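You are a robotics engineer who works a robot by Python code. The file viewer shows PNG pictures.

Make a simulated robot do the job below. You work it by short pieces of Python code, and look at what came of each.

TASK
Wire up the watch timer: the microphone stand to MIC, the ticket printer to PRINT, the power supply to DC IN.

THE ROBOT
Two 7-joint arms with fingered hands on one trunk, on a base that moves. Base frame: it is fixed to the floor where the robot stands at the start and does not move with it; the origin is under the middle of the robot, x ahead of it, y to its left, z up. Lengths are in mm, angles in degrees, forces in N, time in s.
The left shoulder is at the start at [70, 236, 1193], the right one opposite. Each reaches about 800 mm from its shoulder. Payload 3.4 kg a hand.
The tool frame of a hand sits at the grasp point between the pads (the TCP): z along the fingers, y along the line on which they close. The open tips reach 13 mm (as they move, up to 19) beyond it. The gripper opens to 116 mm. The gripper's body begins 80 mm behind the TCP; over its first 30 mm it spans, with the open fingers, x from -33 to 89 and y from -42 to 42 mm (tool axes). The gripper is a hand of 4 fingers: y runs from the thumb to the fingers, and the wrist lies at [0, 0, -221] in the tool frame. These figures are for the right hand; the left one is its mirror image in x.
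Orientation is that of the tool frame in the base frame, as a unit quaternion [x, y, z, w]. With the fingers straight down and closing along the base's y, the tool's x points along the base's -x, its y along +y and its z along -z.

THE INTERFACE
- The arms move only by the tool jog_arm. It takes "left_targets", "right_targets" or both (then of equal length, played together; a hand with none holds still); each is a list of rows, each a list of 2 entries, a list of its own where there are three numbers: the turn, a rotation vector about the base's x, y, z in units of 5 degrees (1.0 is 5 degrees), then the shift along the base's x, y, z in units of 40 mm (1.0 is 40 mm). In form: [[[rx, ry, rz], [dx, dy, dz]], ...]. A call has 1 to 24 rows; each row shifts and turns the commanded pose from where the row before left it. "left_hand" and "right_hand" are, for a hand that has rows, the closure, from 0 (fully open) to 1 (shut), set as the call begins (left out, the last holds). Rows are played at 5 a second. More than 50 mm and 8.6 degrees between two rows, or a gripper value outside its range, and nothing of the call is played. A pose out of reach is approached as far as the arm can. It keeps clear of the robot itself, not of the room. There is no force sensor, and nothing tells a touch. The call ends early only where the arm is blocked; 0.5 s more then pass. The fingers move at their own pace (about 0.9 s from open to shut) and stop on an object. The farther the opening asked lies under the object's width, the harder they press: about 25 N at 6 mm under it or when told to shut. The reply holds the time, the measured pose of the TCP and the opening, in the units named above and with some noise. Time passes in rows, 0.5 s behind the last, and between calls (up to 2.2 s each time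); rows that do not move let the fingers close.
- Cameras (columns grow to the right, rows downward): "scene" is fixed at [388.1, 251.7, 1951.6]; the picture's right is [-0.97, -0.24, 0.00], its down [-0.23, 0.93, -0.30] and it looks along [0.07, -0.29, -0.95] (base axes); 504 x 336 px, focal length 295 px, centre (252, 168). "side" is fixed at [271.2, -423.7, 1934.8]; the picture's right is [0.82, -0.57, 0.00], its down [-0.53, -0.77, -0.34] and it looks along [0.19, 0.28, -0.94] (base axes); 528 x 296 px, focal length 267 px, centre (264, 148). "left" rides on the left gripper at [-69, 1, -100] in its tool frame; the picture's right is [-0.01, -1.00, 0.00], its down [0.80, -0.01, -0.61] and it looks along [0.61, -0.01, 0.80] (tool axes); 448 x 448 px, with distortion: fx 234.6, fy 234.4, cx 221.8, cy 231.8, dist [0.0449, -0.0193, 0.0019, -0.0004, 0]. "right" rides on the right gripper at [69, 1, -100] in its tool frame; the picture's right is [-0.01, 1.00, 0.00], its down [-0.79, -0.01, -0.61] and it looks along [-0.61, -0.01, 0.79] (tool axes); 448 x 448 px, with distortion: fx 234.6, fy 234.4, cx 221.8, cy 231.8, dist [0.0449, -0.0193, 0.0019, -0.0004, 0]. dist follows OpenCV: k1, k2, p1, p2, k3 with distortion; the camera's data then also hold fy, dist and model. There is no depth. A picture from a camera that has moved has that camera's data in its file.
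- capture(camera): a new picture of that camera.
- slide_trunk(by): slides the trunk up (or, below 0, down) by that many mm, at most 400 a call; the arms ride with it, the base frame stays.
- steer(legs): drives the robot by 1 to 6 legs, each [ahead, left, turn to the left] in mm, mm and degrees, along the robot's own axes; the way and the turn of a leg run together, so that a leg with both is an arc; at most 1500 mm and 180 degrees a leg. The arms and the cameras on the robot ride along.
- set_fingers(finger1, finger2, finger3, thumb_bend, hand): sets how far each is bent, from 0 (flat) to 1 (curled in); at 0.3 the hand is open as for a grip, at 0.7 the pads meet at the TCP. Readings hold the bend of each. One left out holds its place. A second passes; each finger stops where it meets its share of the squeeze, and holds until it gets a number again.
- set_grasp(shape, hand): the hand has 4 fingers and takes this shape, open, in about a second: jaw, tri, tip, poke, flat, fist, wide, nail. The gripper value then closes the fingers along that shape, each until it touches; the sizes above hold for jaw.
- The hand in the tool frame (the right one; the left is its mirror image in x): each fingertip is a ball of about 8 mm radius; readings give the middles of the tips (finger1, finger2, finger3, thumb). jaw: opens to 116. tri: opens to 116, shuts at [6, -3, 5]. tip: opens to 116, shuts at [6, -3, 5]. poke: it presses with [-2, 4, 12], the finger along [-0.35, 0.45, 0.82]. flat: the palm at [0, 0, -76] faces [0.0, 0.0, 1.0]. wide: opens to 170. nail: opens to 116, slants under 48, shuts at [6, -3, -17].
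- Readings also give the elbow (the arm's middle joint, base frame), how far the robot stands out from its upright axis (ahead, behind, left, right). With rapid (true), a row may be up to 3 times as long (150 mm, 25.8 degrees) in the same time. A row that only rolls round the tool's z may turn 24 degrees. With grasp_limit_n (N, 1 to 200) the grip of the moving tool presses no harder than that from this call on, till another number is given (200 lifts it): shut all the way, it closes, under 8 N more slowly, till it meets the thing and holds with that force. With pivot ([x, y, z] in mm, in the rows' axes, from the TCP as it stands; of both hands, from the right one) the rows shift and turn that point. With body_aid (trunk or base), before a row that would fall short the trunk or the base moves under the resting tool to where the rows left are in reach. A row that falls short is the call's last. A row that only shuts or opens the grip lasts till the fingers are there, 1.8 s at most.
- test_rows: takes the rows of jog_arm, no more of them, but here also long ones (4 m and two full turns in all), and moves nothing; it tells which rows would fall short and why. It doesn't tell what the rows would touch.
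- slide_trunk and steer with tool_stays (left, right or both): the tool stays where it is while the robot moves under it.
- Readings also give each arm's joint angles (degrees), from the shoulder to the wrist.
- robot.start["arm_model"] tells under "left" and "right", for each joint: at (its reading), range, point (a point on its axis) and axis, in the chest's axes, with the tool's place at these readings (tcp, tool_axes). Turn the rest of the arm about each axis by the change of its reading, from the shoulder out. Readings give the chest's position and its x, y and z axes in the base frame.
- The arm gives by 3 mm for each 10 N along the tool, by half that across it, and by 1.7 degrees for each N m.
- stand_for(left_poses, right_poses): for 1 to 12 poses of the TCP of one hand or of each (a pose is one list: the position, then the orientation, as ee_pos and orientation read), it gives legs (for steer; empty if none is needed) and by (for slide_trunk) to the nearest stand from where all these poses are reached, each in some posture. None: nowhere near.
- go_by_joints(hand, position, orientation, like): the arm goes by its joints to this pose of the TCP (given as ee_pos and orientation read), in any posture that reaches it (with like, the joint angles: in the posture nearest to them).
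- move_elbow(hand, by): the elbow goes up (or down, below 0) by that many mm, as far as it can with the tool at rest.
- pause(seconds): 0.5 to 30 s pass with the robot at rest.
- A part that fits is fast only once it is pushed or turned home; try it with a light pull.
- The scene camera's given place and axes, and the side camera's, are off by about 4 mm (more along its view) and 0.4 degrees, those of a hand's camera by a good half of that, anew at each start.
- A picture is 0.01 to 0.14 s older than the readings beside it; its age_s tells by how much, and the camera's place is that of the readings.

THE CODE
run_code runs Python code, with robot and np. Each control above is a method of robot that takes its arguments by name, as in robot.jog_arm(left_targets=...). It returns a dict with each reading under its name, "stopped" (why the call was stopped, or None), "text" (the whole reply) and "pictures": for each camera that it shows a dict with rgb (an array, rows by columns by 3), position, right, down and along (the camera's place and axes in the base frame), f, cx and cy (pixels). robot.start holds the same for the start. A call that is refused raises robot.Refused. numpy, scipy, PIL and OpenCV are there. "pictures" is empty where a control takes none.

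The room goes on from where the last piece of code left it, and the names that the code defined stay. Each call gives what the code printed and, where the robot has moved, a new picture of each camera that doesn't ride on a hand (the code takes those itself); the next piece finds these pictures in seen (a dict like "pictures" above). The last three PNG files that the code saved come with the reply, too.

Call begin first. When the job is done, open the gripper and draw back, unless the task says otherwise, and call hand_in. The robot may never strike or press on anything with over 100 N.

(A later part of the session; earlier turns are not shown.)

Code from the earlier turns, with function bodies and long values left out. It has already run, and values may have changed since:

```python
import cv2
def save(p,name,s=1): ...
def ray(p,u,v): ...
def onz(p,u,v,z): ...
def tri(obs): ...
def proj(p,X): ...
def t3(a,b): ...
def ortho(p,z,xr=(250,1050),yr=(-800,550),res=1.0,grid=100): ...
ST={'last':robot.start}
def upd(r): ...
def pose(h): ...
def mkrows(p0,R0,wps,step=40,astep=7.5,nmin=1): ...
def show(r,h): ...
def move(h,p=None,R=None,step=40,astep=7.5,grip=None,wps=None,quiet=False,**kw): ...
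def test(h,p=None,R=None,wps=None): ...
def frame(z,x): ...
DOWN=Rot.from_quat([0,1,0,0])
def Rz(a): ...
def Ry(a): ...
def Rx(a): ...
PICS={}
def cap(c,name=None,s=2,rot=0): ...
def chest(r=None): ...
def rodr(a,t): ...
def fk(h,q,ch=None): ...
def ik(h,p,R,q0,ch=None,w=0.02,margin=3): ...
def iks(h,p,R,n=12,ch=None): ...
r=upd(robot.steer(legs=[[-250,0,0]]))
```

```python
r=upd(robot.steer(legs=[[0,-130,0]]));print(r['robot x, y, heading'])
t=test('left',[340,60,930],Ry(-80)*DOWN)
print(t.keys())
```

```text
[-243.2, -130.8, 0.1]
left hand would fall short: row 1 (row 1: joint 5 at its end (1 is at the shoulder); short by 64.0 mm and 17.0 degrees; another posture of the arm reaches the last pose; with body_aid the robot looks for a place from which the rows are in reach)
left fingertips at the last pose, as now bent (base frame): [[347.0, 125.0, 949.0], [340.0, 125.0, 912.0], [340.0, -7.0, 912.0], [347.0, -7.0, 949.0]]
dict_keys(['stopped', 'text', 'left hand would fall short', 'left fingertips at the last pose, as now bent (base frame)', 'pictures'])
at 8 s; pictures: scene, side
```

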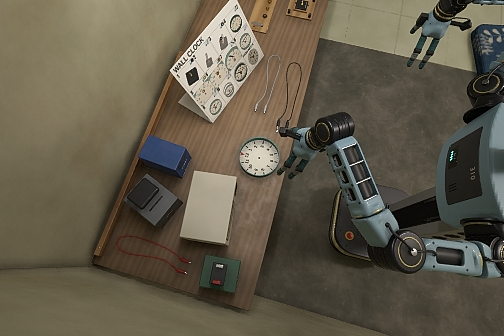

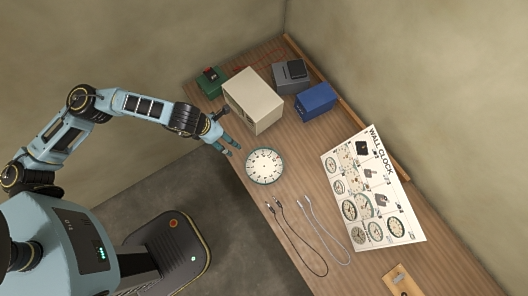

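```python
def ok(h,p=None,R=None,wps=None):
    p0,R0=pose(h)
    rows=mkrows(p0,R0,wps or [(p,R)],1e4,170)
    r=robot.test_rows(**{h+'_targets':rows})
    good='every row is in reach' in r['text']
    if not good: print(r['text'].split('\n')[0])
    return good
def mv(h,p=None,R=None,wps=None,**kw):
    if not ok(h,p,R,wps): raise RuntimeError('not in reach')
    return move(h,p,R,wps=wps,**kw)
_=iks('left',[340,60,930],Ry(-90)*DOWN)
for a in (70,65,60):
    if ok('left',[400,70,940],Ry(-a)*DOWN):
        print(a);move('left',[400,70,940],Ry(-a)*DOWN);cap('left','a2');break
```

```text
[ 52.4  49.  -95.3 105.1 134.   67.2  26.3] elbow [ -17.3  294.8 1069. ]
[  -8.6  -15.7    2.3  105.1 -145.3    8.3 -139.7] elbow [-185.1   33.7  929. ]
[ -8.3  -4.8  -5.1 105.1 -31.4  -8.  115.6] elbow [-185.4   81.2  920.3]
[  -8.6  -12.7    0.2  105.1 -161.     7.1 -121.5] elbow [-185.9   46.5  925.8]
[  -8.6  -15.2    1.9  105.1 -147.7    8.1 -136.8] elbow [-185.3   36.   928.4]
[  20.1   43.1  -56.   105.1  -56.4  -50.8 -169. ] elbow [-85.6 276.4 996.4]
[  51.4   49.   -94.1  105.1  -46.3  -66.8 -154.2] elbow [ -19.3  295.  1066.8]
[  42.5   48.9  -83.4  105.1  -49.3  -62.8 -158.1] elbow [ -36.6  294.5 1047.5]
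[ -8.2  -3.8  -5.8 105.1 143.9   8.5 -58.8] elbow [-185.    85.8  919.9]
[ -8.6 -12.3  -0.1 105.1  16.2  -7.   61.6] elbow [-186.    48.4  925.4]
left hand would fall short: row 1 (row 1: joint 5 at its end (1 is at the shoulder); short by 37.0 mm and 8.0 degrees; another posture of the arm reaches the last pose; with body_aid the robot looks for a place from which the rows are in reach)
left hand would fall short: row 1 (row 1: joint 5 at its end (1 is at the shoulder); short by 24.0 mm and 4.0 degrees; another posture of the arm reaches the last pose; with body_aid the robot looks for a place from which the rows are in reach)
60
left t 10.1 pos [395.9, 66.7, 946.2] q [0.001, 0.871, -0.001, 0.492] gap 115.7 J [89.2, 47.2, -112.7, 103.5, -163.9, 51.2, 5.3] elb [30.7, 285.6, 1180.4] stopped: None
at 10 s; pictures: scene, side, a2.png
```

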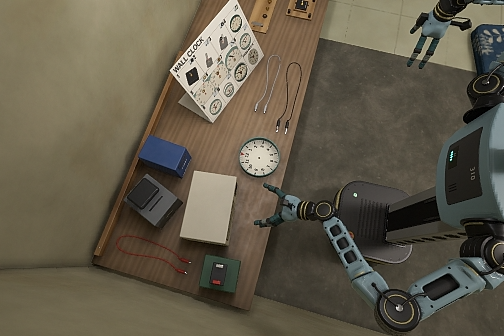

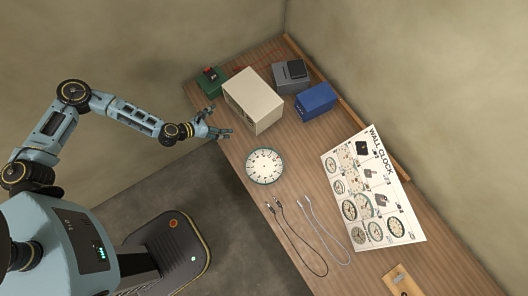

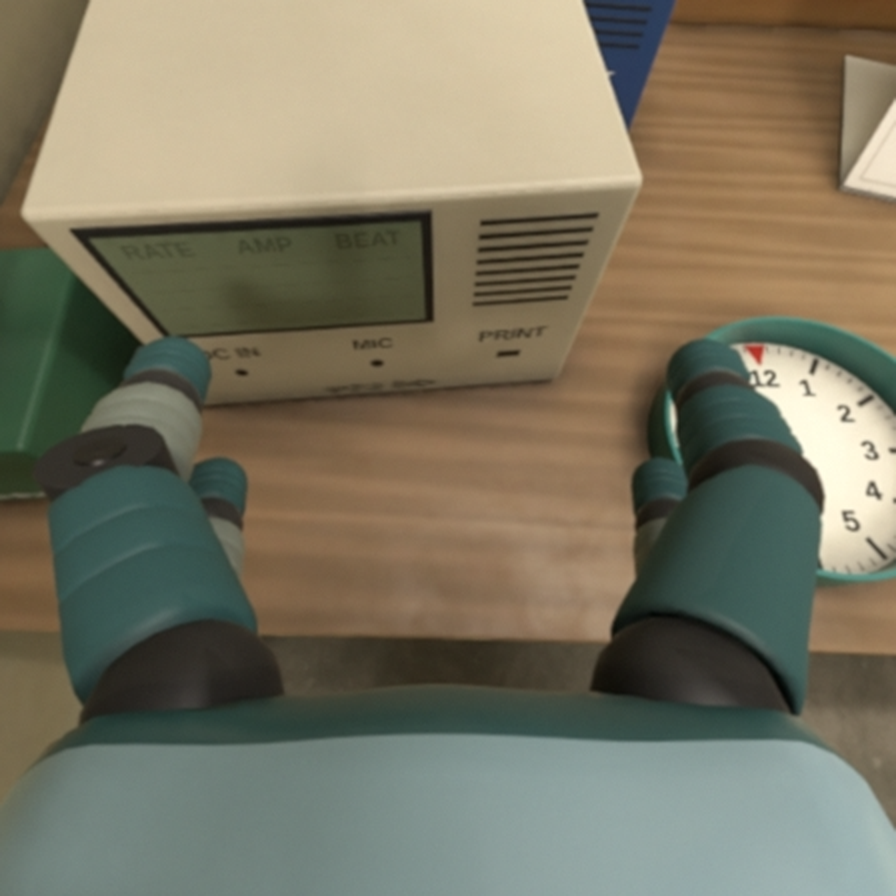

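```python
Rt=Rz(15)*Ry(-58)*DOWN
for tp in ([350,250,900],[330,230,900]):
    q,e=ik('left',np.array(tp,float),Rt,np.array(ST['last']['left_joint angles']));print(q,e,fk('left',q)[2][3])
    if ok('left',tp,Rt):
        move('left',tp,Rt);cap('left','a3');break
```

```text
[  79.1   68.8 -104.3  103.8 -161.    46.9   -1.9] 25.615251747049705 [ -54.7  352.8 1162.3]
left hand would fall short: row 1 (row 1: joint 5 at its end (1 is at the shoulder); short by 166.0 mm and 12.0 degrees; another posture of the arm reaches the last pose; with body_aid the robot looks for a place from which the rows are in reach)
[ 110.9   57.6 -144.   109.5 -161.    49.9   20.1] 30.246421078782536 [ -17.4  330.  1228.6]
left hand would fall short: row 1 (row 1: joint 3, 5 at its end (1 is at the shoulder); short by 149.0 mm and 12.0 degrees; another posture of the arm reaches the last pose; with body_aid the robot looks for a place from which the rows are in reach)
at 10 s; pictures: scene, side
```

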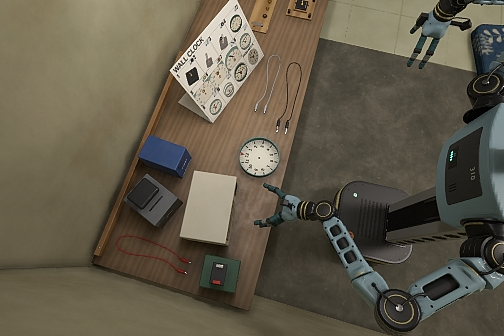

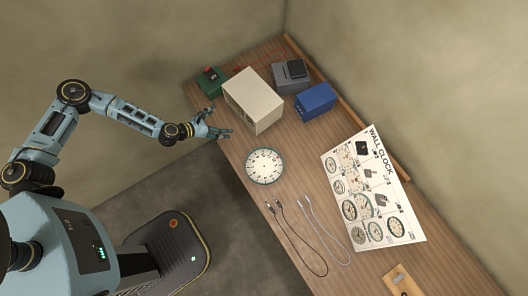

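```python
mv('left',[300,-20,1020],Ry(-55)*DOWN)
Rt=Ry(-90)*DOWN
q,e=ik('left',np.array([280,-20,1020.]),Rt,np.array([20,40,-56,105,124,50,11.]));print(q,e,fk('left',q)[2][3])
r=upd(robot.go_by_joints(hand='left',position=[280,-20,1020],orientation=list(Rt.as_quat()),like=list(q)));show(r,'left')
print(ok('left',[330,250,900],Rz(15)*Ry(-90)*DOWN))
```

```text
left t 11.6 pos [302.7, -22.0, 1020.0] q [0.0, 0.886, 0.001, 0.464] gap 115.7 J [99.5, 41.5, -108.1, 124.2, -148.0, 75.4, 6.6] elb [48.2, 265.3, 1218.4] stopped: None
[ 21.5  36.7 -58.  125.6 133.3  67.4 -13.1] 0.006606579002745501 [-76.2 250.3 978.5]
left t 16.9 pos [280.7, -21.0, 1020.8] q [-0.001, 0.707, 0.002, 0.707] gap 115.7 J [88.5, 35.2, -124.9, 125.7, 159.3, 96.0, 27.7] elb [61.4, 245.5, 1170.5] stopped: None
True
at 17 s; pictures: scene, side
```

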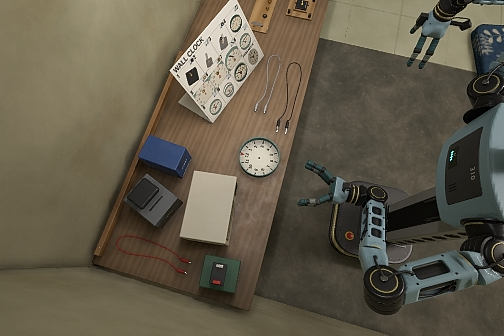

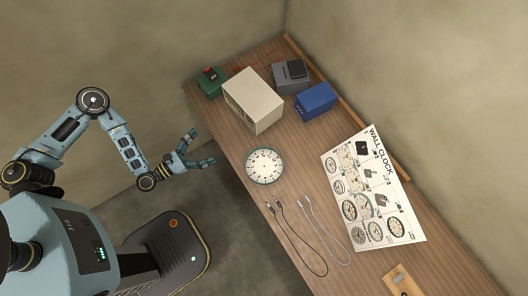

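```python
mv('left',[400,90,860],Rz(5)*Ry(-90)*DOWN);cap('left','a3')
mv('left',[340,200,860],Rz(25)*Ry(-90)*DOWN);cap('left','a4')
```

```text
left t 18.9 pos [400.2, 91.1, 860.1] q [-0.03, 0.706, 0.029, 0.707] gap 115.7 J [63.5, 33.7, -116.2, 77.6, 141.0, 69.4, 47.0] elb [33.8, 238.4, 1074.7] stopped: None
left t 20.3 pos [336.6, 199.9, 859.3] q [-0.154, 0.693, 0.152, 0.688] gap 115.7 J [56.8, 45.2, -109.1, 88.2, 146.6, 84.6, 41.0] elb [-2.1, 281.9, 1072.4] stopped: None
at 20 s; pictures: scene, side, a3.png, a4.png
```

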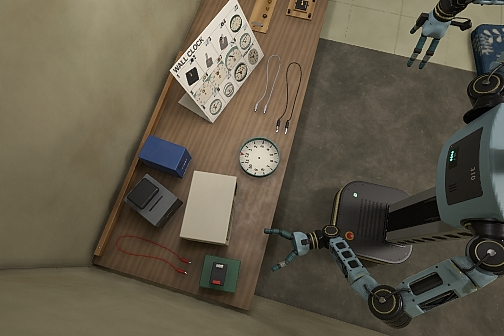

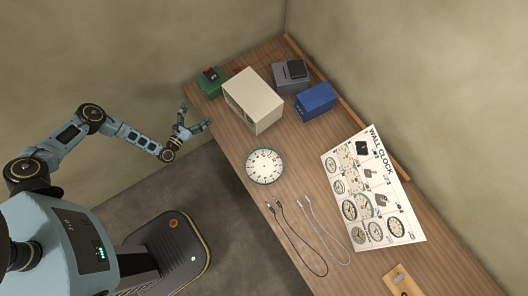

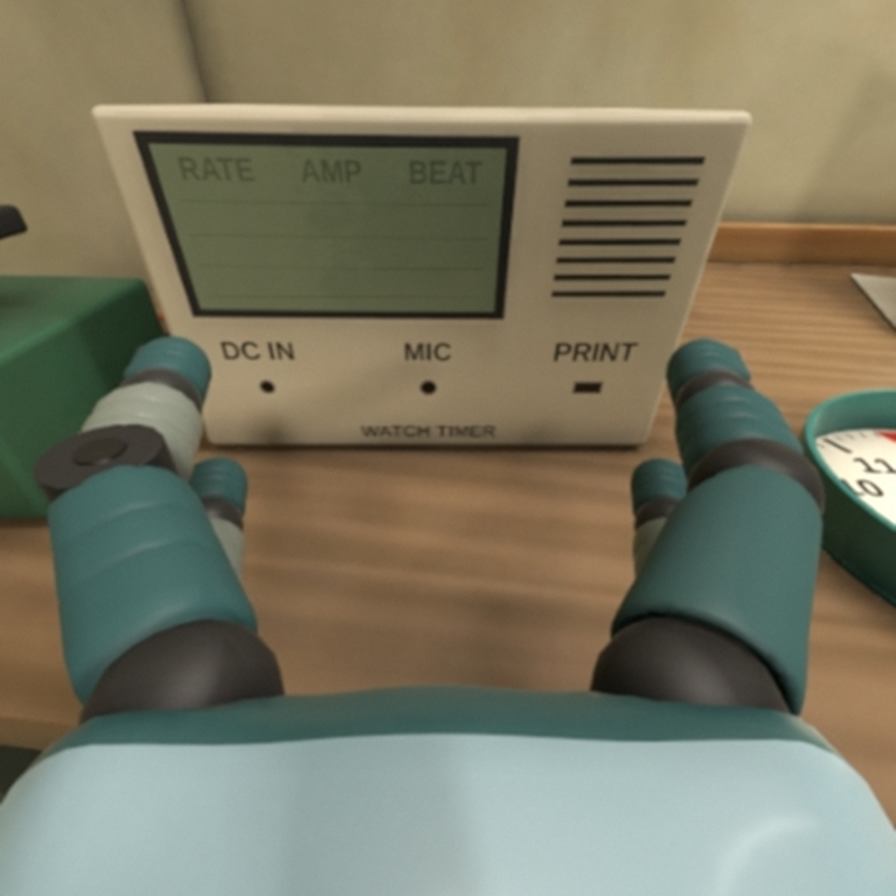

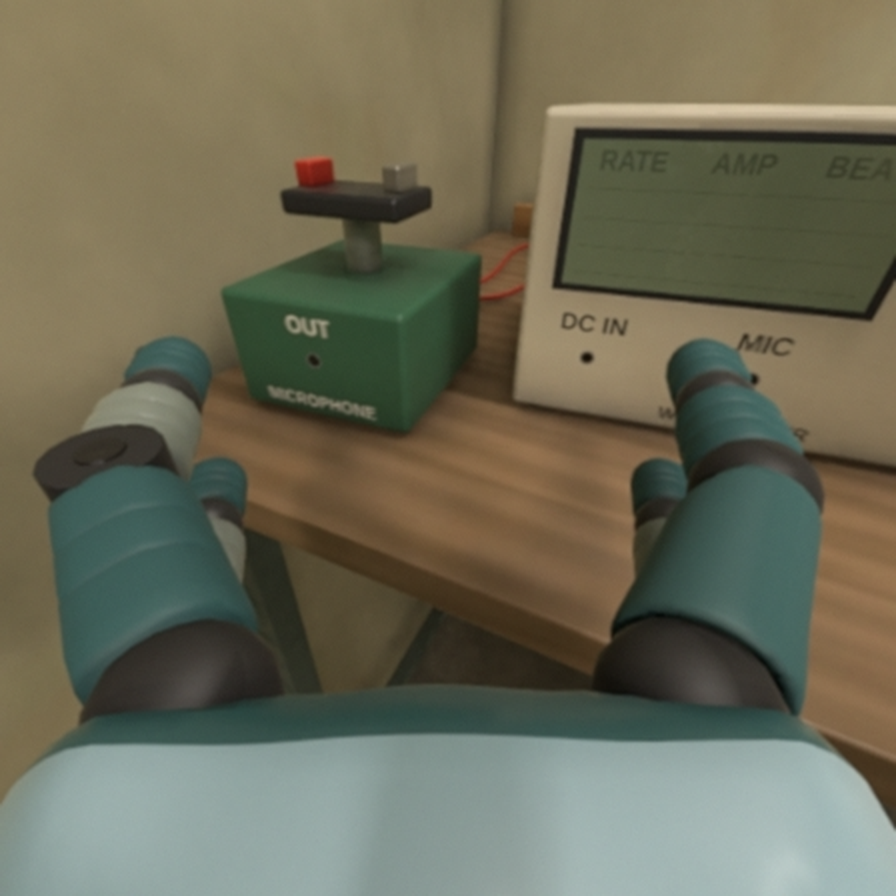

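```python
def blob(p,u,v,rad=7,dark=True):
    g=p['rgb'].astype(float).mean(2)
    for _ in range(2):
        u0,v0=int(round(u)),int(round(v))
        w=g[v0-rad:v0+rad+1,u0-rad:u0+rad+1]
        bg=np.median(np.r_[w[0],w[-1],w[:,0],w[:,-1]]);m=(bg-w) if dark else (w-bg)
        m=np.clip(m-0.3*m.max(),0,None)
        vv,uu=np.mgrid[v0-rad:v0+rad+1,u0-rad:u0+rad+1]
        u,v=(m*uu).sum()/m.sum(),(m*vv).sum()/m.sum()
    return u,v
def T(*a,b=0):
    obs=[]
    for n,u,v in a:
        p=PICS[n];u,v=u/2-.25,v/2-.25
        if b:u,v=blob(p,u,v,b)
        obs.append((p,u,v))
    return tri(obs)
mv('left',[350,270,850],Rz(12)*Ry(-90)*DOWN);cap('left','a5')
print('DC',T(('a2',241,372),('a3',267,387),('a4',587,357),b=6))
print('MIC',T(('a2',377,363),('a3',428,387),b=6))
print('PR',T(('a2',508,353),('a3',588,387),b=10))
print('timer TL',T(('a2',22,214),('a3',93,108),('a4',547,108)))
print('timer TR',T(('a2',642,180),('a3',752,115)))
print('timer BR',T(('a2',556,380),('a3',645,446)))
print('timer BL',T(('a4',514,403),('a3',210,445)))
```

```text
left t 21.6 pos [352.7, 269.8, 851.9] q [-0.073, 0.702, 0.076, 0.704] gap 115.7 J [59.2, 55.1, -114.9, 81.1, 130.3, 66.3, 58.3] elb [-29.1, 314.3, 1092.4] stopped: None
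DC (array([498.6, 187. , 818.3]), array([2.2, 0.5, 2.6]))
MIC (array([504. , 107.1, 819.5]), array([0.9, 0.9]))
PR (array([519. ,  27.4, 815.6]), array([0.9, 0.9]))
timer TL (array([497.9, 224.9, 925.4]), array([2.2, 1.2, 3. ]))
timer TR (array([517. ,  -8.3, 925.7]), array([1.4, 1.4]))
timer BR (array([514.7,  -8.2, 784.4]), array([0.9, 0.9]))
timer BL (array([499.9, 227.1, 780.2]), array([0.3, 0.3]))
at 22 s; pictures: scene, side, a5.png
```

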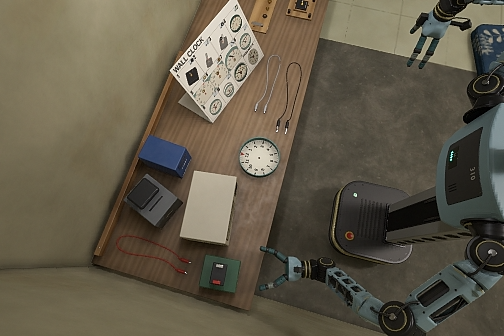

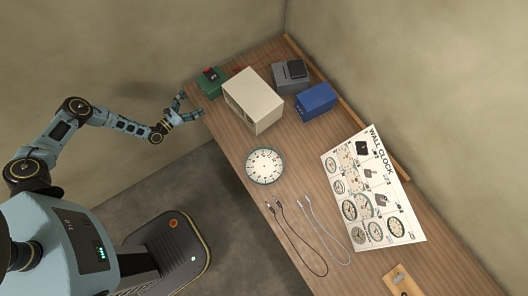

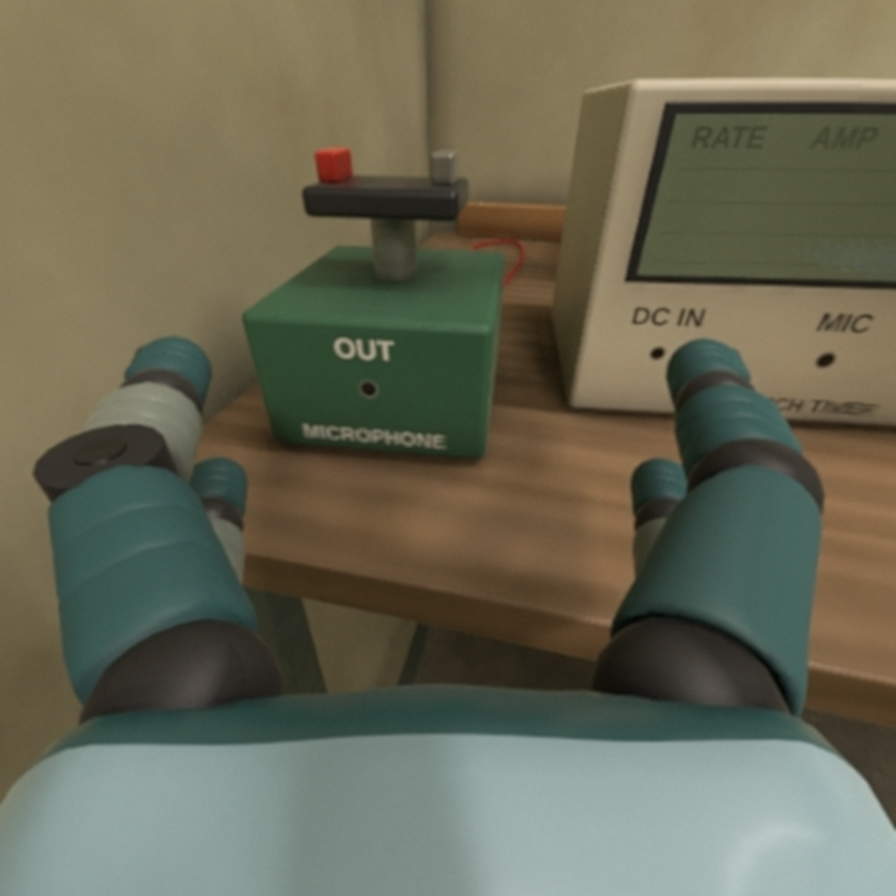

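```python
print('OUT',T(('a4',314,360),('a5',369,389),b=3))
print('DC',T(('a2',241,372),('a3',267,387),('a4',587,357),('a5',657,353),b=6))
print('MIC',T(('a2',377,363),('a3',428,387),('a5',825,360),b=6))
print('stand',T(('a4',408,432),('a5',483,459)),T(('a4',222,291),('a5',243,316)),T(('a4',404,318),('a5',492,330)),T(('a4',481,256),('a5',505,254)))
mv('left',wps=[([320,200,960],Rz(5)*Ry(-90)*DOWN),([420,120,1060],Ry(-80)*DOWN)])
r=upd(robot.steer(legs=[[200,0,0]]));print(r['robot x, y, heading']);show(r,'left')
cap('left','a6')
```

```text
OUT (array([430.2, 321.3, 818.9]), array([0.5, 0.5]))
DC (array([499.5, 187.5, 817.6]), array([2.4, 0.6, 2.5, 0.5]))
MIC (array([507.2, 108.1, 817.3]), array([2. , 0.6, 1.5]))
stand (array([435.7, 268.2, 784.4]), array([0.7, 0.7])) (array([428.7, 373. , 848. ]), array([0.6, 0.6])) (array([437.5, 268.5, 848. ]), array([0.8, 0.8])) (array([556.1, 275.8, 849. ]), array([0.7, 0.7]))
left hand would fall short: row 2 (row 2: joint 5 at its end (1 is at the shoulder); short by 31.0 mm and 2.0 degrees; another posture of the arm reaches the last pose; with body_aid the robot looks for a place from which the rows are in reach)
Traceback (most recent call last):
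  File "code16", line 6, in <module>
    mv('left',wps=[([320,200,960],Rz(5)*Ry(-90)*DOWN),([420,120,1060],Ry(-80)*DOWN)])
    ~~^^^^^^^^^^^^^^^^^^^^^^^^^^^^^^^^^^^^^^^^^^^^^^^^^^^^^^^^^^^^^^^^^^^^^^^^^^^^^^^
  File "code11", line 10, in mv
    if not ok(h,p,R,wps): raise RuntimeError('not in reach')
                          ^^^^^^^^^^^^^^^^^^^^^^^^^^^^^^^^^^
RuntimeError: not in reach
at 22 s; pictures: scene, side
```

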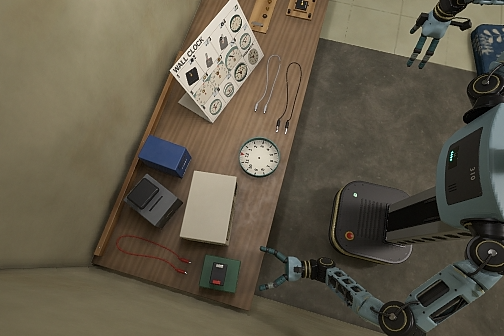

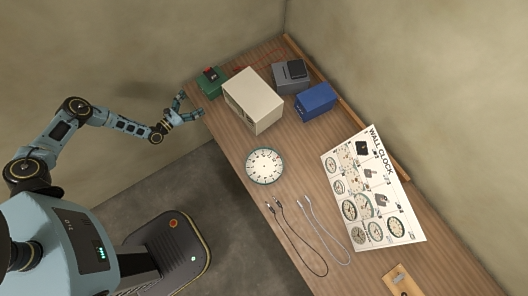

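```python
mv('left',[370,190,860],Rz(0)*Ry(-85)*DOWN)
r=upd(robot.slide_trunk(by=170));show(r,'left');show(r,'right')
r=upd(robot.steer(legs=[[250,0,0]]));print(r['robot x, y, heading']);show(r,'left');show(r,'right')
cap('left','a6')
mv('left',[700,190,1020],Rz(-15)*Ry(-80)*DOWN);cap('left','a7')
```

```text
left t 22.8 pos [368.8, 189.7, 859.3] q [0.0, 0.737, 0.001, 0.676] gap 115.7 J [64.7, 54.4, -116.2, 87.6, 128.6, 56.5, 54.2] elb [-18.6, 312.7, 1102.4] stopped: None
left t 25.4 pos [369.3, 188.2, 1027.5] q [0.002, 0.737, -0.001, 0.676] gap 115.7 J [65.5, 53.9, -117.7, 87.4, 128.8, 57.0, 54.9] elb [-13.4, 314.0, 1275.4] stopped: None
right t 25.4 pos [28.2, -519.4, 1323.8] q [-0.003, 1.0, 0.001, -0.002] gap 116.1 J [45.5, 127.3, -21.0, 127.0, -51.3, 96.7, 107.8] elb [-263.9, -590.2, 1493.9] stopped: None
[5.8, -130.6, 0.2]
left t 28.2 pos [617.6, 189.5, 1029.4] q [0.002, 0.737, -0.002, 0.676] gap 115.7 J [65.6, 54.0, -117.6, 87.5, 128.8, 56.9, 54.9] elb [236.0, 313.6, 1276.6] stopped: None
right t 28.2 pos [275.7, -518.5, 1324.5] q [-0.002, 1.0, 0.001, -0.002] gap 116.1 J [45.6, 127.4, -20.9, 126.9, -51.3, 96.8, 107.8] elb [-18.7, -587.5, 1496.6] stopped: None
left t 29.5 pos [701.2, 189.0, 1022.0] q [0.101, 0.759, -0.083, 0.638] gap 115.7 J [69.7, 43.2, -120.9, 59.1, 101.9, 35.9, 89.2] elb [273.4, 275.2, 1272.4] stopped: None
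at 29 s; pictures: scene, side, a6.png, a7.png
```

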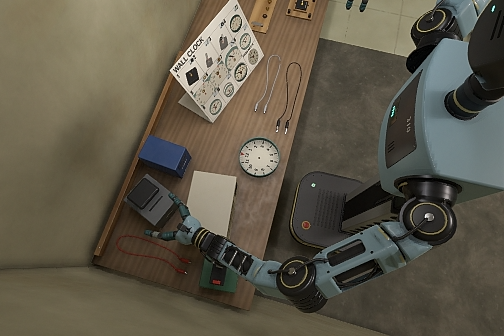

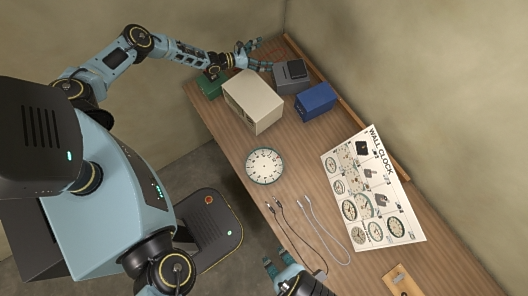

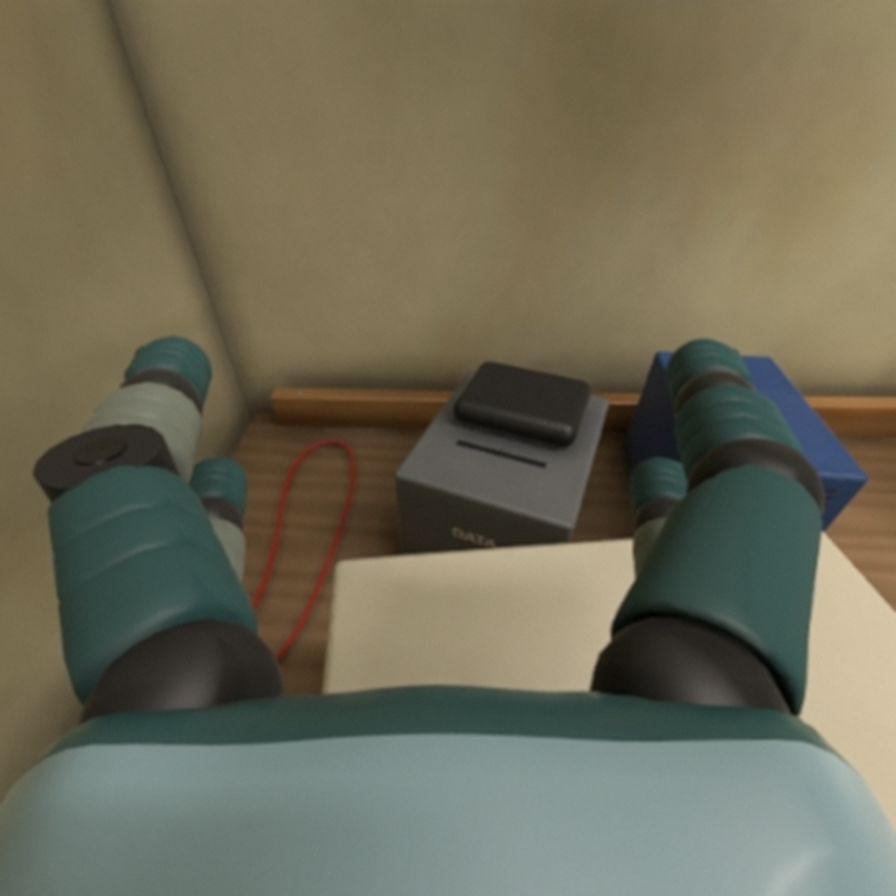

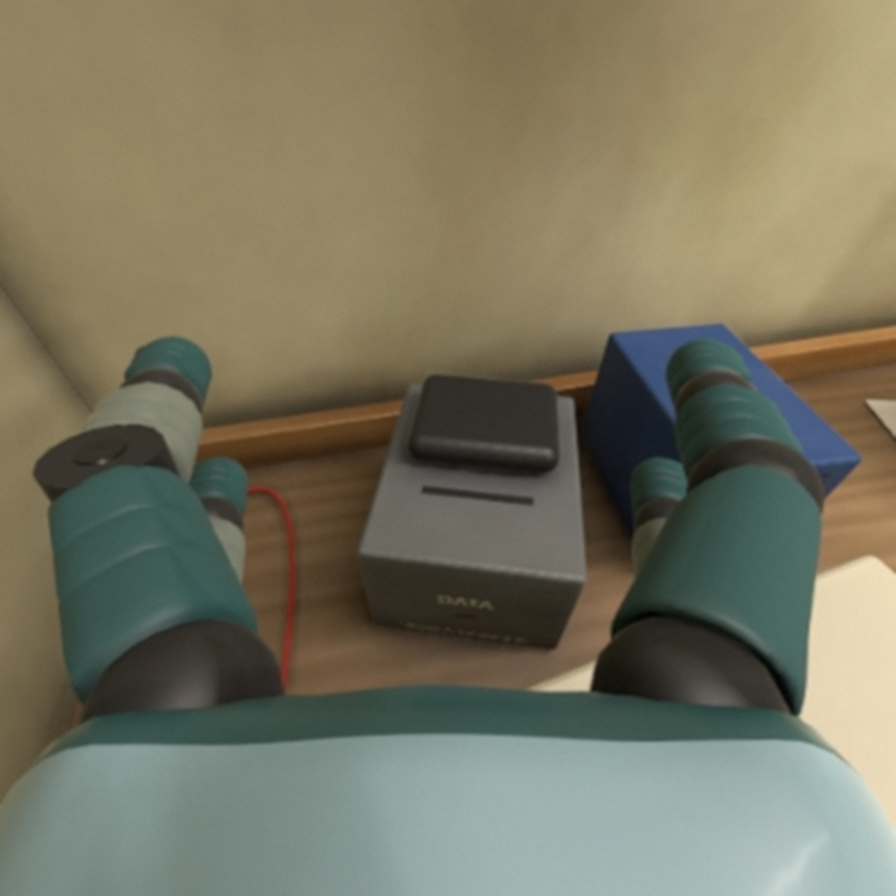

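```python
mv('left',[690,230,990],Rz(-15)*Ry(-65)*DOWN);cap('left','a8')
mv('left',[690,90,1000],Rz(-20)*Ry(-70)*DOWN);cap('left','a9')
mv('left',[650,-70,1000],Rz(-10)*Ry(-75)*DOWN);cap('left','a10')
```

```text
left t 30.8 pos [690.3, 232.1, 987.5] q [0.109, 0.836, -0.071, 0.534] gap 115.7 J [73.3, 45.7, -124.0, 56.9, 88.2, 20.5, 105.4] elb [270.8, 288.0, 1290.6] stopped: None
left t 32.2 pos [690.4, 87.9, 1000.7] q [0.141, 0.809, -0.097, 0.563] gap 115.7 J [70.9, 39.8, -115.7, 69.4, 122.9, 23.4, 62.3] elb [284.7, 261.6, 1273.0] stopped: None
left t 33.8 pos [648.7, -73.5, 999.3] q [0.072, 0.789, -0.055, 0.608] gap 115.7 J [64.8, 20.3, -113.2, 75.1, 153.5, 53.4, 33.3] elb [312.4, 175.8, 1240.4] stopped: None
at 34 s; pictures: scene, side, a8.png, a9.png, a10.png
```

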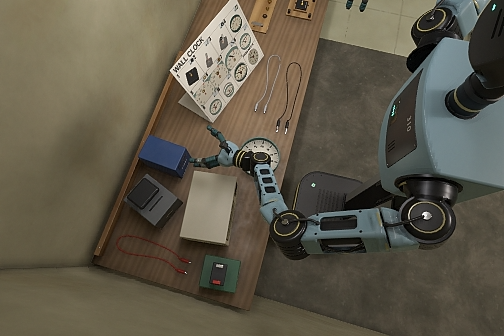

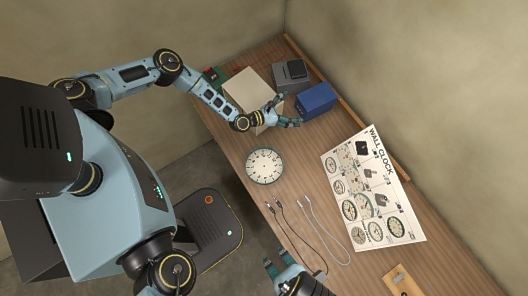

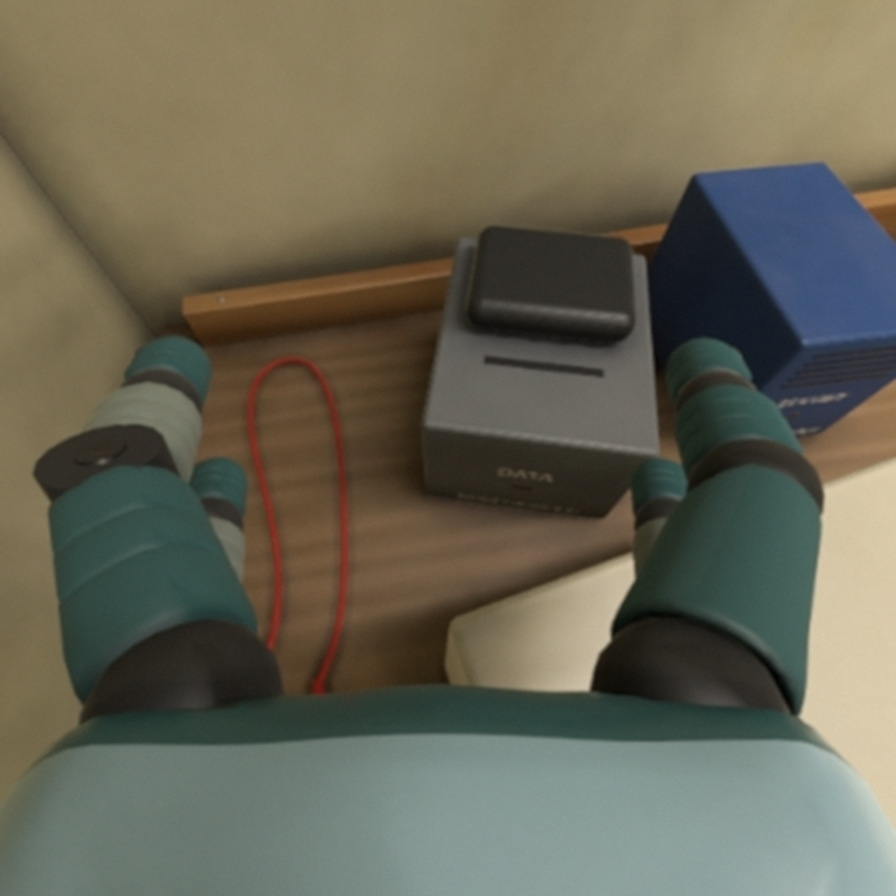

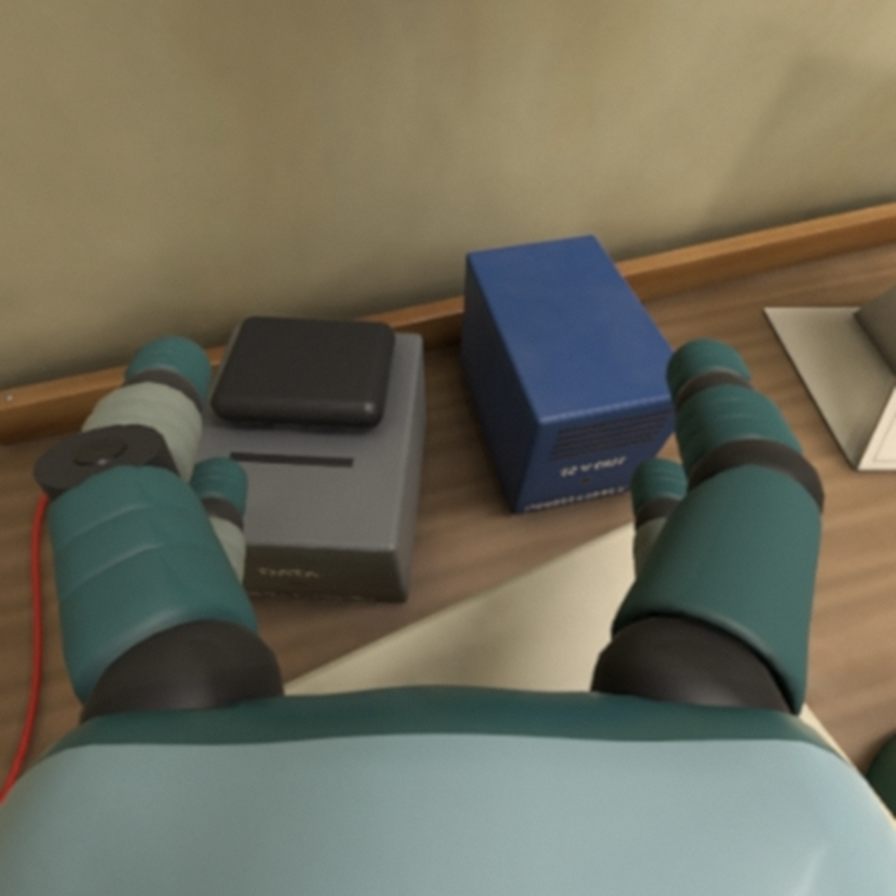

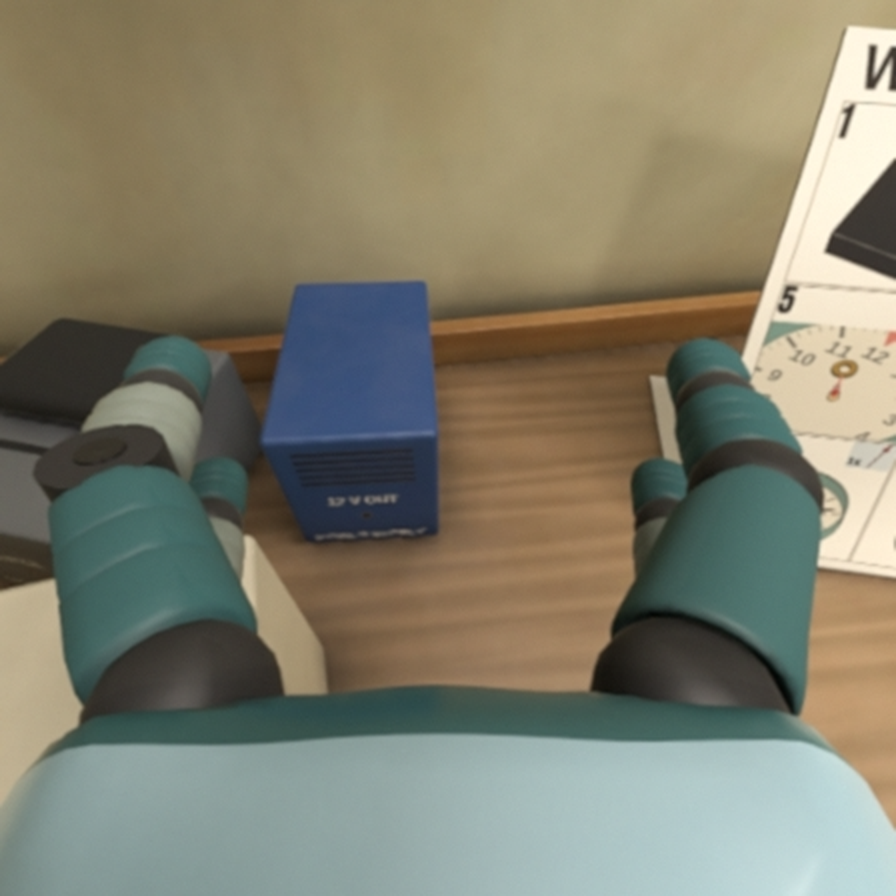

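```python
print('prn top FL',T(('a6',398,476),('a7',360,553),('a8',424,425)))
print('prn top FR',T(('a6',572,528),('a7',586,580),('a8',657,454),('a9',397,549)))
print('prn top BR',T(('a6',608,402),('a7',575,398),('a8',647,256),('a9',423,335)))
print('prn bot FL',T(('a7',373,622),('a8',426,493)))
print('prn bot FR',T(('a7',555,648),('a8',604,517),('a9',406,602)))
print('DATA',T(('a7',465,616),('a8',523,488)))
print('psu top FL',T(('a8',803,344),('a9',540,420),('a10',262,441)))
print('psu top FR',T(('a7',861,459),('a10',437,434),('a6',868,480)))
print('psu top BL',T(('a8',695,175),('a9',467,254),('a10',297,285)))
print('psu top BR',T(('a8',824,163),('a9',593,236),('a10',425,282)))
print('psu bot FL',T(('a9',514,513),('a10',307,541)))
print('12V',T(('a9',587,481),('a10',368,516),('a8',795,416)))
print('timer top back L',T(('a6',336,563),('a8',450,620)))
print('timer top back R',T(('a7',876,556),('a10',250,536)))
for n,u,v in [('a7',373,622),('a7',555,648),('a8',426,493),('a8',604,517),('a9',406,602),('a9',514,513),('a10',307,541),('a10',438,534)]:
    print(n,onz(PICS[n],u/2,v/2,782))
```

```text
prn top FL (array([768.1, 222.5, 873.5]), array([0.1, 0.9, 1. ]))
prn top FR (array([719.7, 105.3, 872.7]), array([2.2, 1.3, 0.9, 2.1]))
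prn top BR (array([862.2,  44.3, 874.2]), array([3. , 2.1, 0.7, 1.7]))
prn bot FL (array([764.3, 224.4, 791. ]), array([1.2, 1.2]))
prn bot FR (array([719.3, 105.1, 779.2]), array([1.2, 0.3, 0.9]))
DATA (array([737.8, 166.9, 824.2]), array([1., 1.]))
psu top FL (array([755.2,  10. , 893.5]), array([0.8, 0.9, 0.3]))
psu top FR (array([745.9, -85.7, 893. ]), array([1.1, 1. , 1.4]))
psu top BL (array([909.7,  -7.1, 892.9]), array([0.1, 0.2, 0.2]))
psu top BR (array([ 899.5, -103. ,  892.7]), array([0.4, 0.3, 0.1]))
psu bot FL (array([753.4,   9.9, 783.3]), array([0.2, 0.2]))
12V (array([746.5, -37.9, 815.4]), array([0.1, 0.1, 0.2]))
timer top back L (array([655.1, 239.3, 926.1]), array([0.6, 0.6]))
timer top back R (array([676.3,   1.3, 925.5]), array([0.7, 0.7]))
a7 [769.3 224.1 782. ]
a7 [719.3 106.  782. ]
a8 [766.5 223.7 782. ]
a8 [717.8 106.2 782. ]
a9 [717.1 104.9 782. ]
a9 [753.5   9.3 782. ]
a10 [753.5   9.9 782. ]
a10 [742.3 -86.2 782. ]
at 34 s; pictures: none, as the robot has not moved
```

```python
Z0=[[[0,0,0],[0,0,0]]]
def grip(h,c,**kw):
    r=upd(robot.jog_arm(**{h+'_targets':Z0,h+'_hand':c},**kw));print(h,'grip',c,'gap',r[h+'_finger_gap'],r[h+'_bend'],r[h+'_fingertips']);return r
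ims=[]
for sh in ['tip','tri','nail']:
    r=upd(robot.set_grasp(shape=sh,hand='right'));print(sh,r['right_finger_gap'],r['right_bend'],r['right_fingertips'])
    row=[]
    for c in (0.7,0.9):
        grip('right',c);row.append(cap('right')['rgb'])
    ims.append(np.vstack(row))
save(np.hstack(ims),'shapes.png',1)
```

```text
tip 116.1 [0.3, 0.3, 0.3, 0.3] [[18.3, 66.6, 4.8], [-18.6, 66.3, 5.5], [-18.8, -65.6, 4.8], [18.6, -65.5, 4.6]]
right grip 0.7 gap 33.5 [0.58, 0.58, 0.58, 0.58] [[19.1, 25.1, 5.0], [-18.7, 24.9, 4.9], [-18.8, -26.0, 4.9], [18.6, -24.8, 5.2]]
right grip 0.9 gap 10.0 [0.72, 0.71, 0.71, 0.67] [[19.4, 5.4, 1.5], [-19.0, 6.9, 2.6], [-18.8, -6.7, 1.2], [18.4, -8.0, 2.1]]
tri 114.2 [0.31, 0.31, 0.31, 0.31] [[19.6, 64.8, 4.4], [-18.9, 63.9, 4.8], [-19.1, -63.7, 4.2], [19.2, -65.5, 5.1]]
right grip 0.7 gap 37.0 [0.58, 0.58, 0.58, 0.57] [[19.0, 25.3, 3.4], [-19.5, 25.5, 4.5], [-19.0, -26.7, 4.5], [19.1, -25.2, 3.5]]
right grip 0.9 gap 10.1 [0.7, 0.69, 0.69, 0.67] [[19.2, 9.0, 2.8], [-19.1, 9.8, 2.7], [-19.2, -10.5, 3.1], [18.7, -10.6, 4.5]]
nail 113.3 [0.31, 0.31, 0.31, 0.31] [[19.2, 63.9, 4.8], [-18.7, 63.9, 5.6], [-19.1, -64.5, 4.9], [18.7, -65.1, 5.2]]
right grip 0.7 gap 34.8 [0.62, 0.62, 0.62, 0.48] [[18.5, 24.5, -17.3], [-18.8, 24.7, -16.4], [-18.7, -24.9, -16.8], [19.5, -24.8, -17.2]]
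right grip 0.9 gap 10.7 [0.72, 0.72, 0.72, 0.48] [[19.0, 12.1, -16.6], [-18.7, 13.1, -16.1], [-19.0, -13.4, -17.3], [19.3, -13.5, -17.1]]
at 47 s; pictures: scene, side, shapes.png
```

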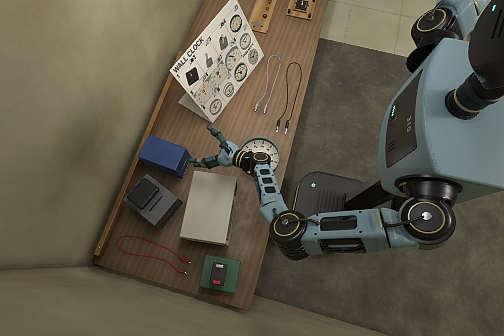

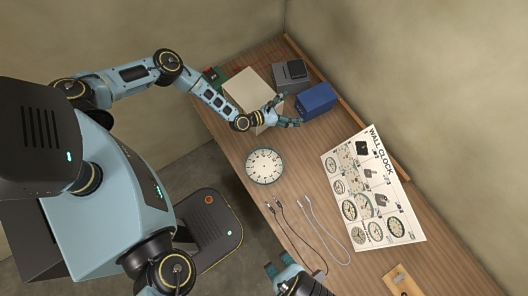

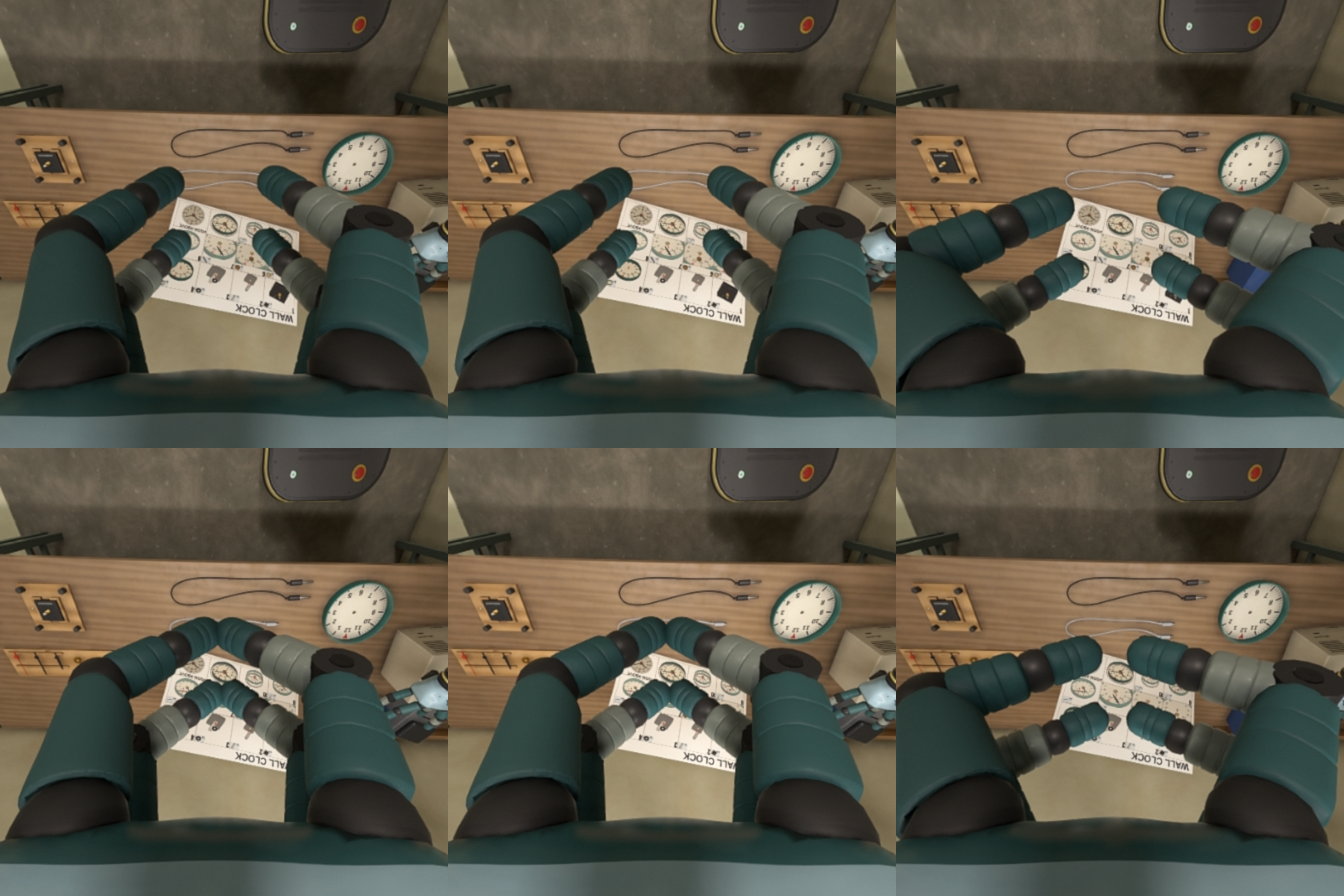

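```python
r=upd(robot.set_grasp(shape='jaw',hand='right'))
mv('left',[560,130,1050],Rz(-10)*Ry(-85)*DOWN)
RB=Rz(90)*DOWN
mv('right',wps=[([400,-400,1100],Rz(60)*DOWN),([400,-340,880],RB)]);cap('right','b1',rot=2)
mv('right',[430,-330,840],RB);cap('right','b2',rot=2)
```

```text
left t 49.6 pos [559.8, 134.1, 1050.9] q [0.062, 0.735, -0.059, 0.673] gap 115.7 J [66.7, 62.4, -119.3, 104.7, 121.3, 56.8, 50.0] elb [206.2, 337.0, 1291.9] stopped: None
right t 54.2 pos [400.6, -339.4, 877.0] q [-0.706, 0.708, 0.0, 0.0] gap 115.4 J [30.0, 46.0, -64.1, 99.2, -132.1, 76.0, 49.1] elb [189.3, -544.0, 1191.9] stopped: None
right t 55.3 pos [429.9, -332.1, 839.4] q [-0.706, 0.708, 0.0, 0.0] gap 115.4 J [32.1, 37.8, -65.3, 84.8, -132.8, 72.0, 44.1] elb [211.2, -510.3, 1173.8] stopped: None
at 55 s; pictures: scene, side, b1.png, b2.png
```

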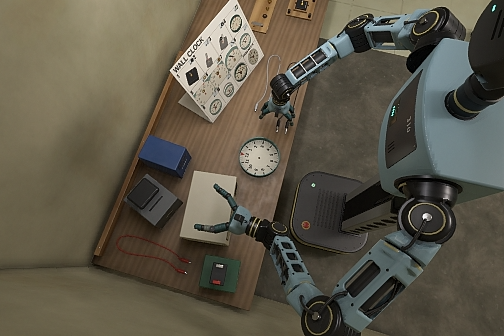

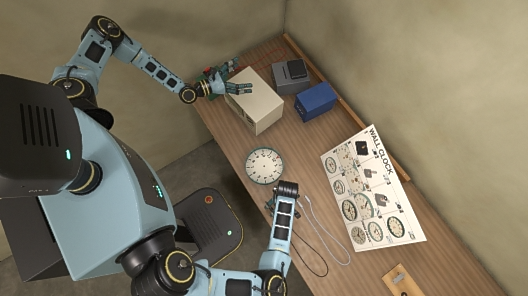

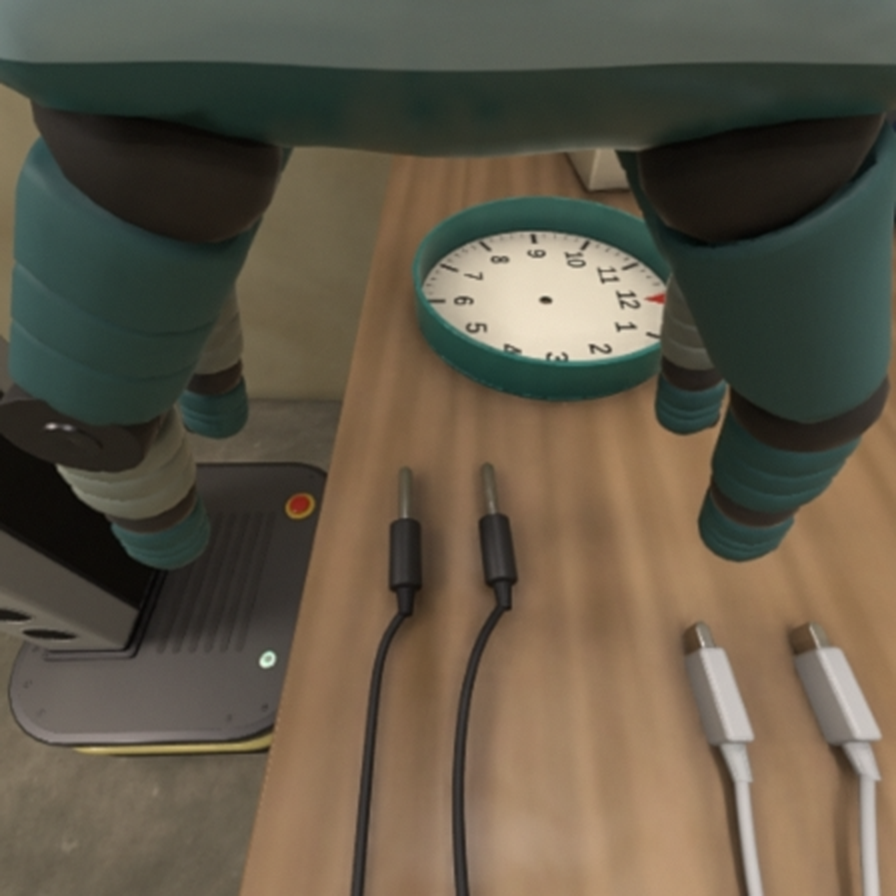

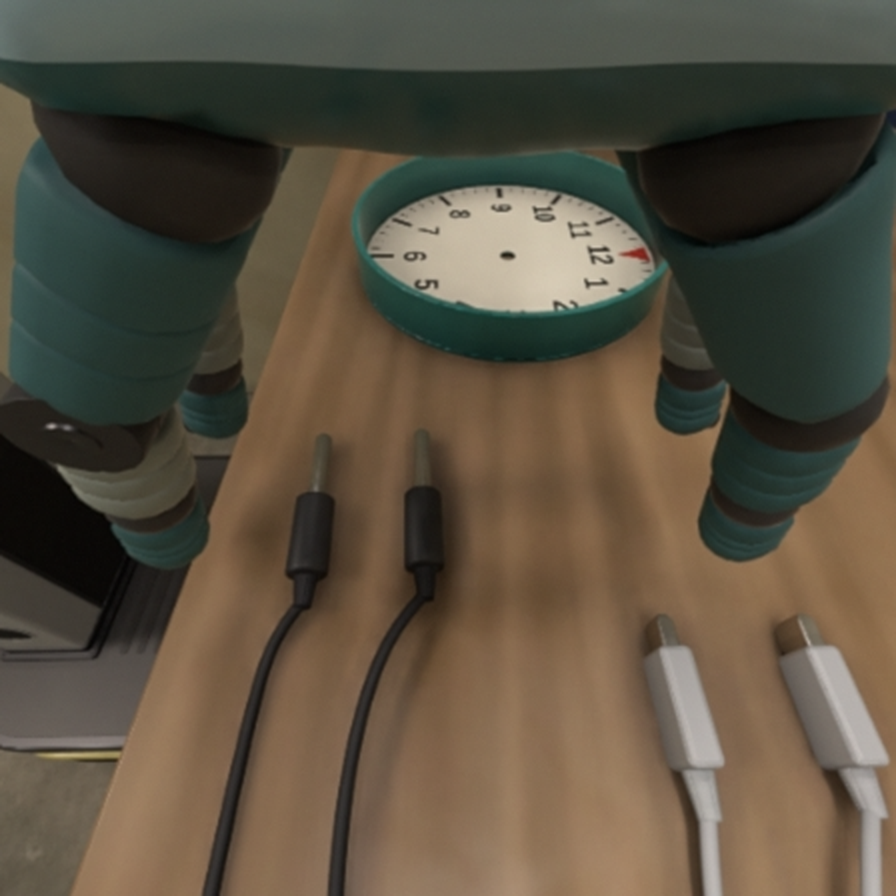

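```python
def crop(p,u,v,w=60,s=7,rot=0,h=None,tick=10):
    if isinstance(p,str):p=PICS[p]
    h=h or w
    u0,v0=int(max(0,u-w)),int(max(0,v-h));a=p['rgb'][v0:int(v+h),u0:int(u+w)]
    im=cv2.resize(a,None,fx=s,fy=s,interpolation=cv2.INTER_CUBIC)
    for x in range((u0//tick+1)*tick,u0+a.shape[1],tick):
        X=int((x-u0+.5)*s);cv2.line(im,(X,0),(X,6),(255,255,0),1);cv2.putText(im,str(x),(X-12,18),0,0.38,(255,255,0),1)
    for y in range((v0//tick+1)*tick,v0+a.shape[0],tick):
        Y=int((y-v0+.5)*s);cv2.line(im,(0,Y),(6,Y),(255,255,0),1);cv2.putText(im,str(y),(8,Y+4),0,0.38,(255,255,0),1)
    return im
mv('right',[507,-365,825],RB);cap('right','b3',rot=2)
save(crop('b3',222,165,90,6),'c.png')
```

```text
right t 56.5 pos [505.8, -365.0, 826.8] q [0.707, -0.707, -0.001, -0.001] gap 115.4 J [40.1, 28.3, -63.4, 58.8, -126.8, 67.5, 27.6] elb [252.6, -475.4, 1180.5] stopped: None
at 56 s; pictures: scene, side, b3.png, c.png
```

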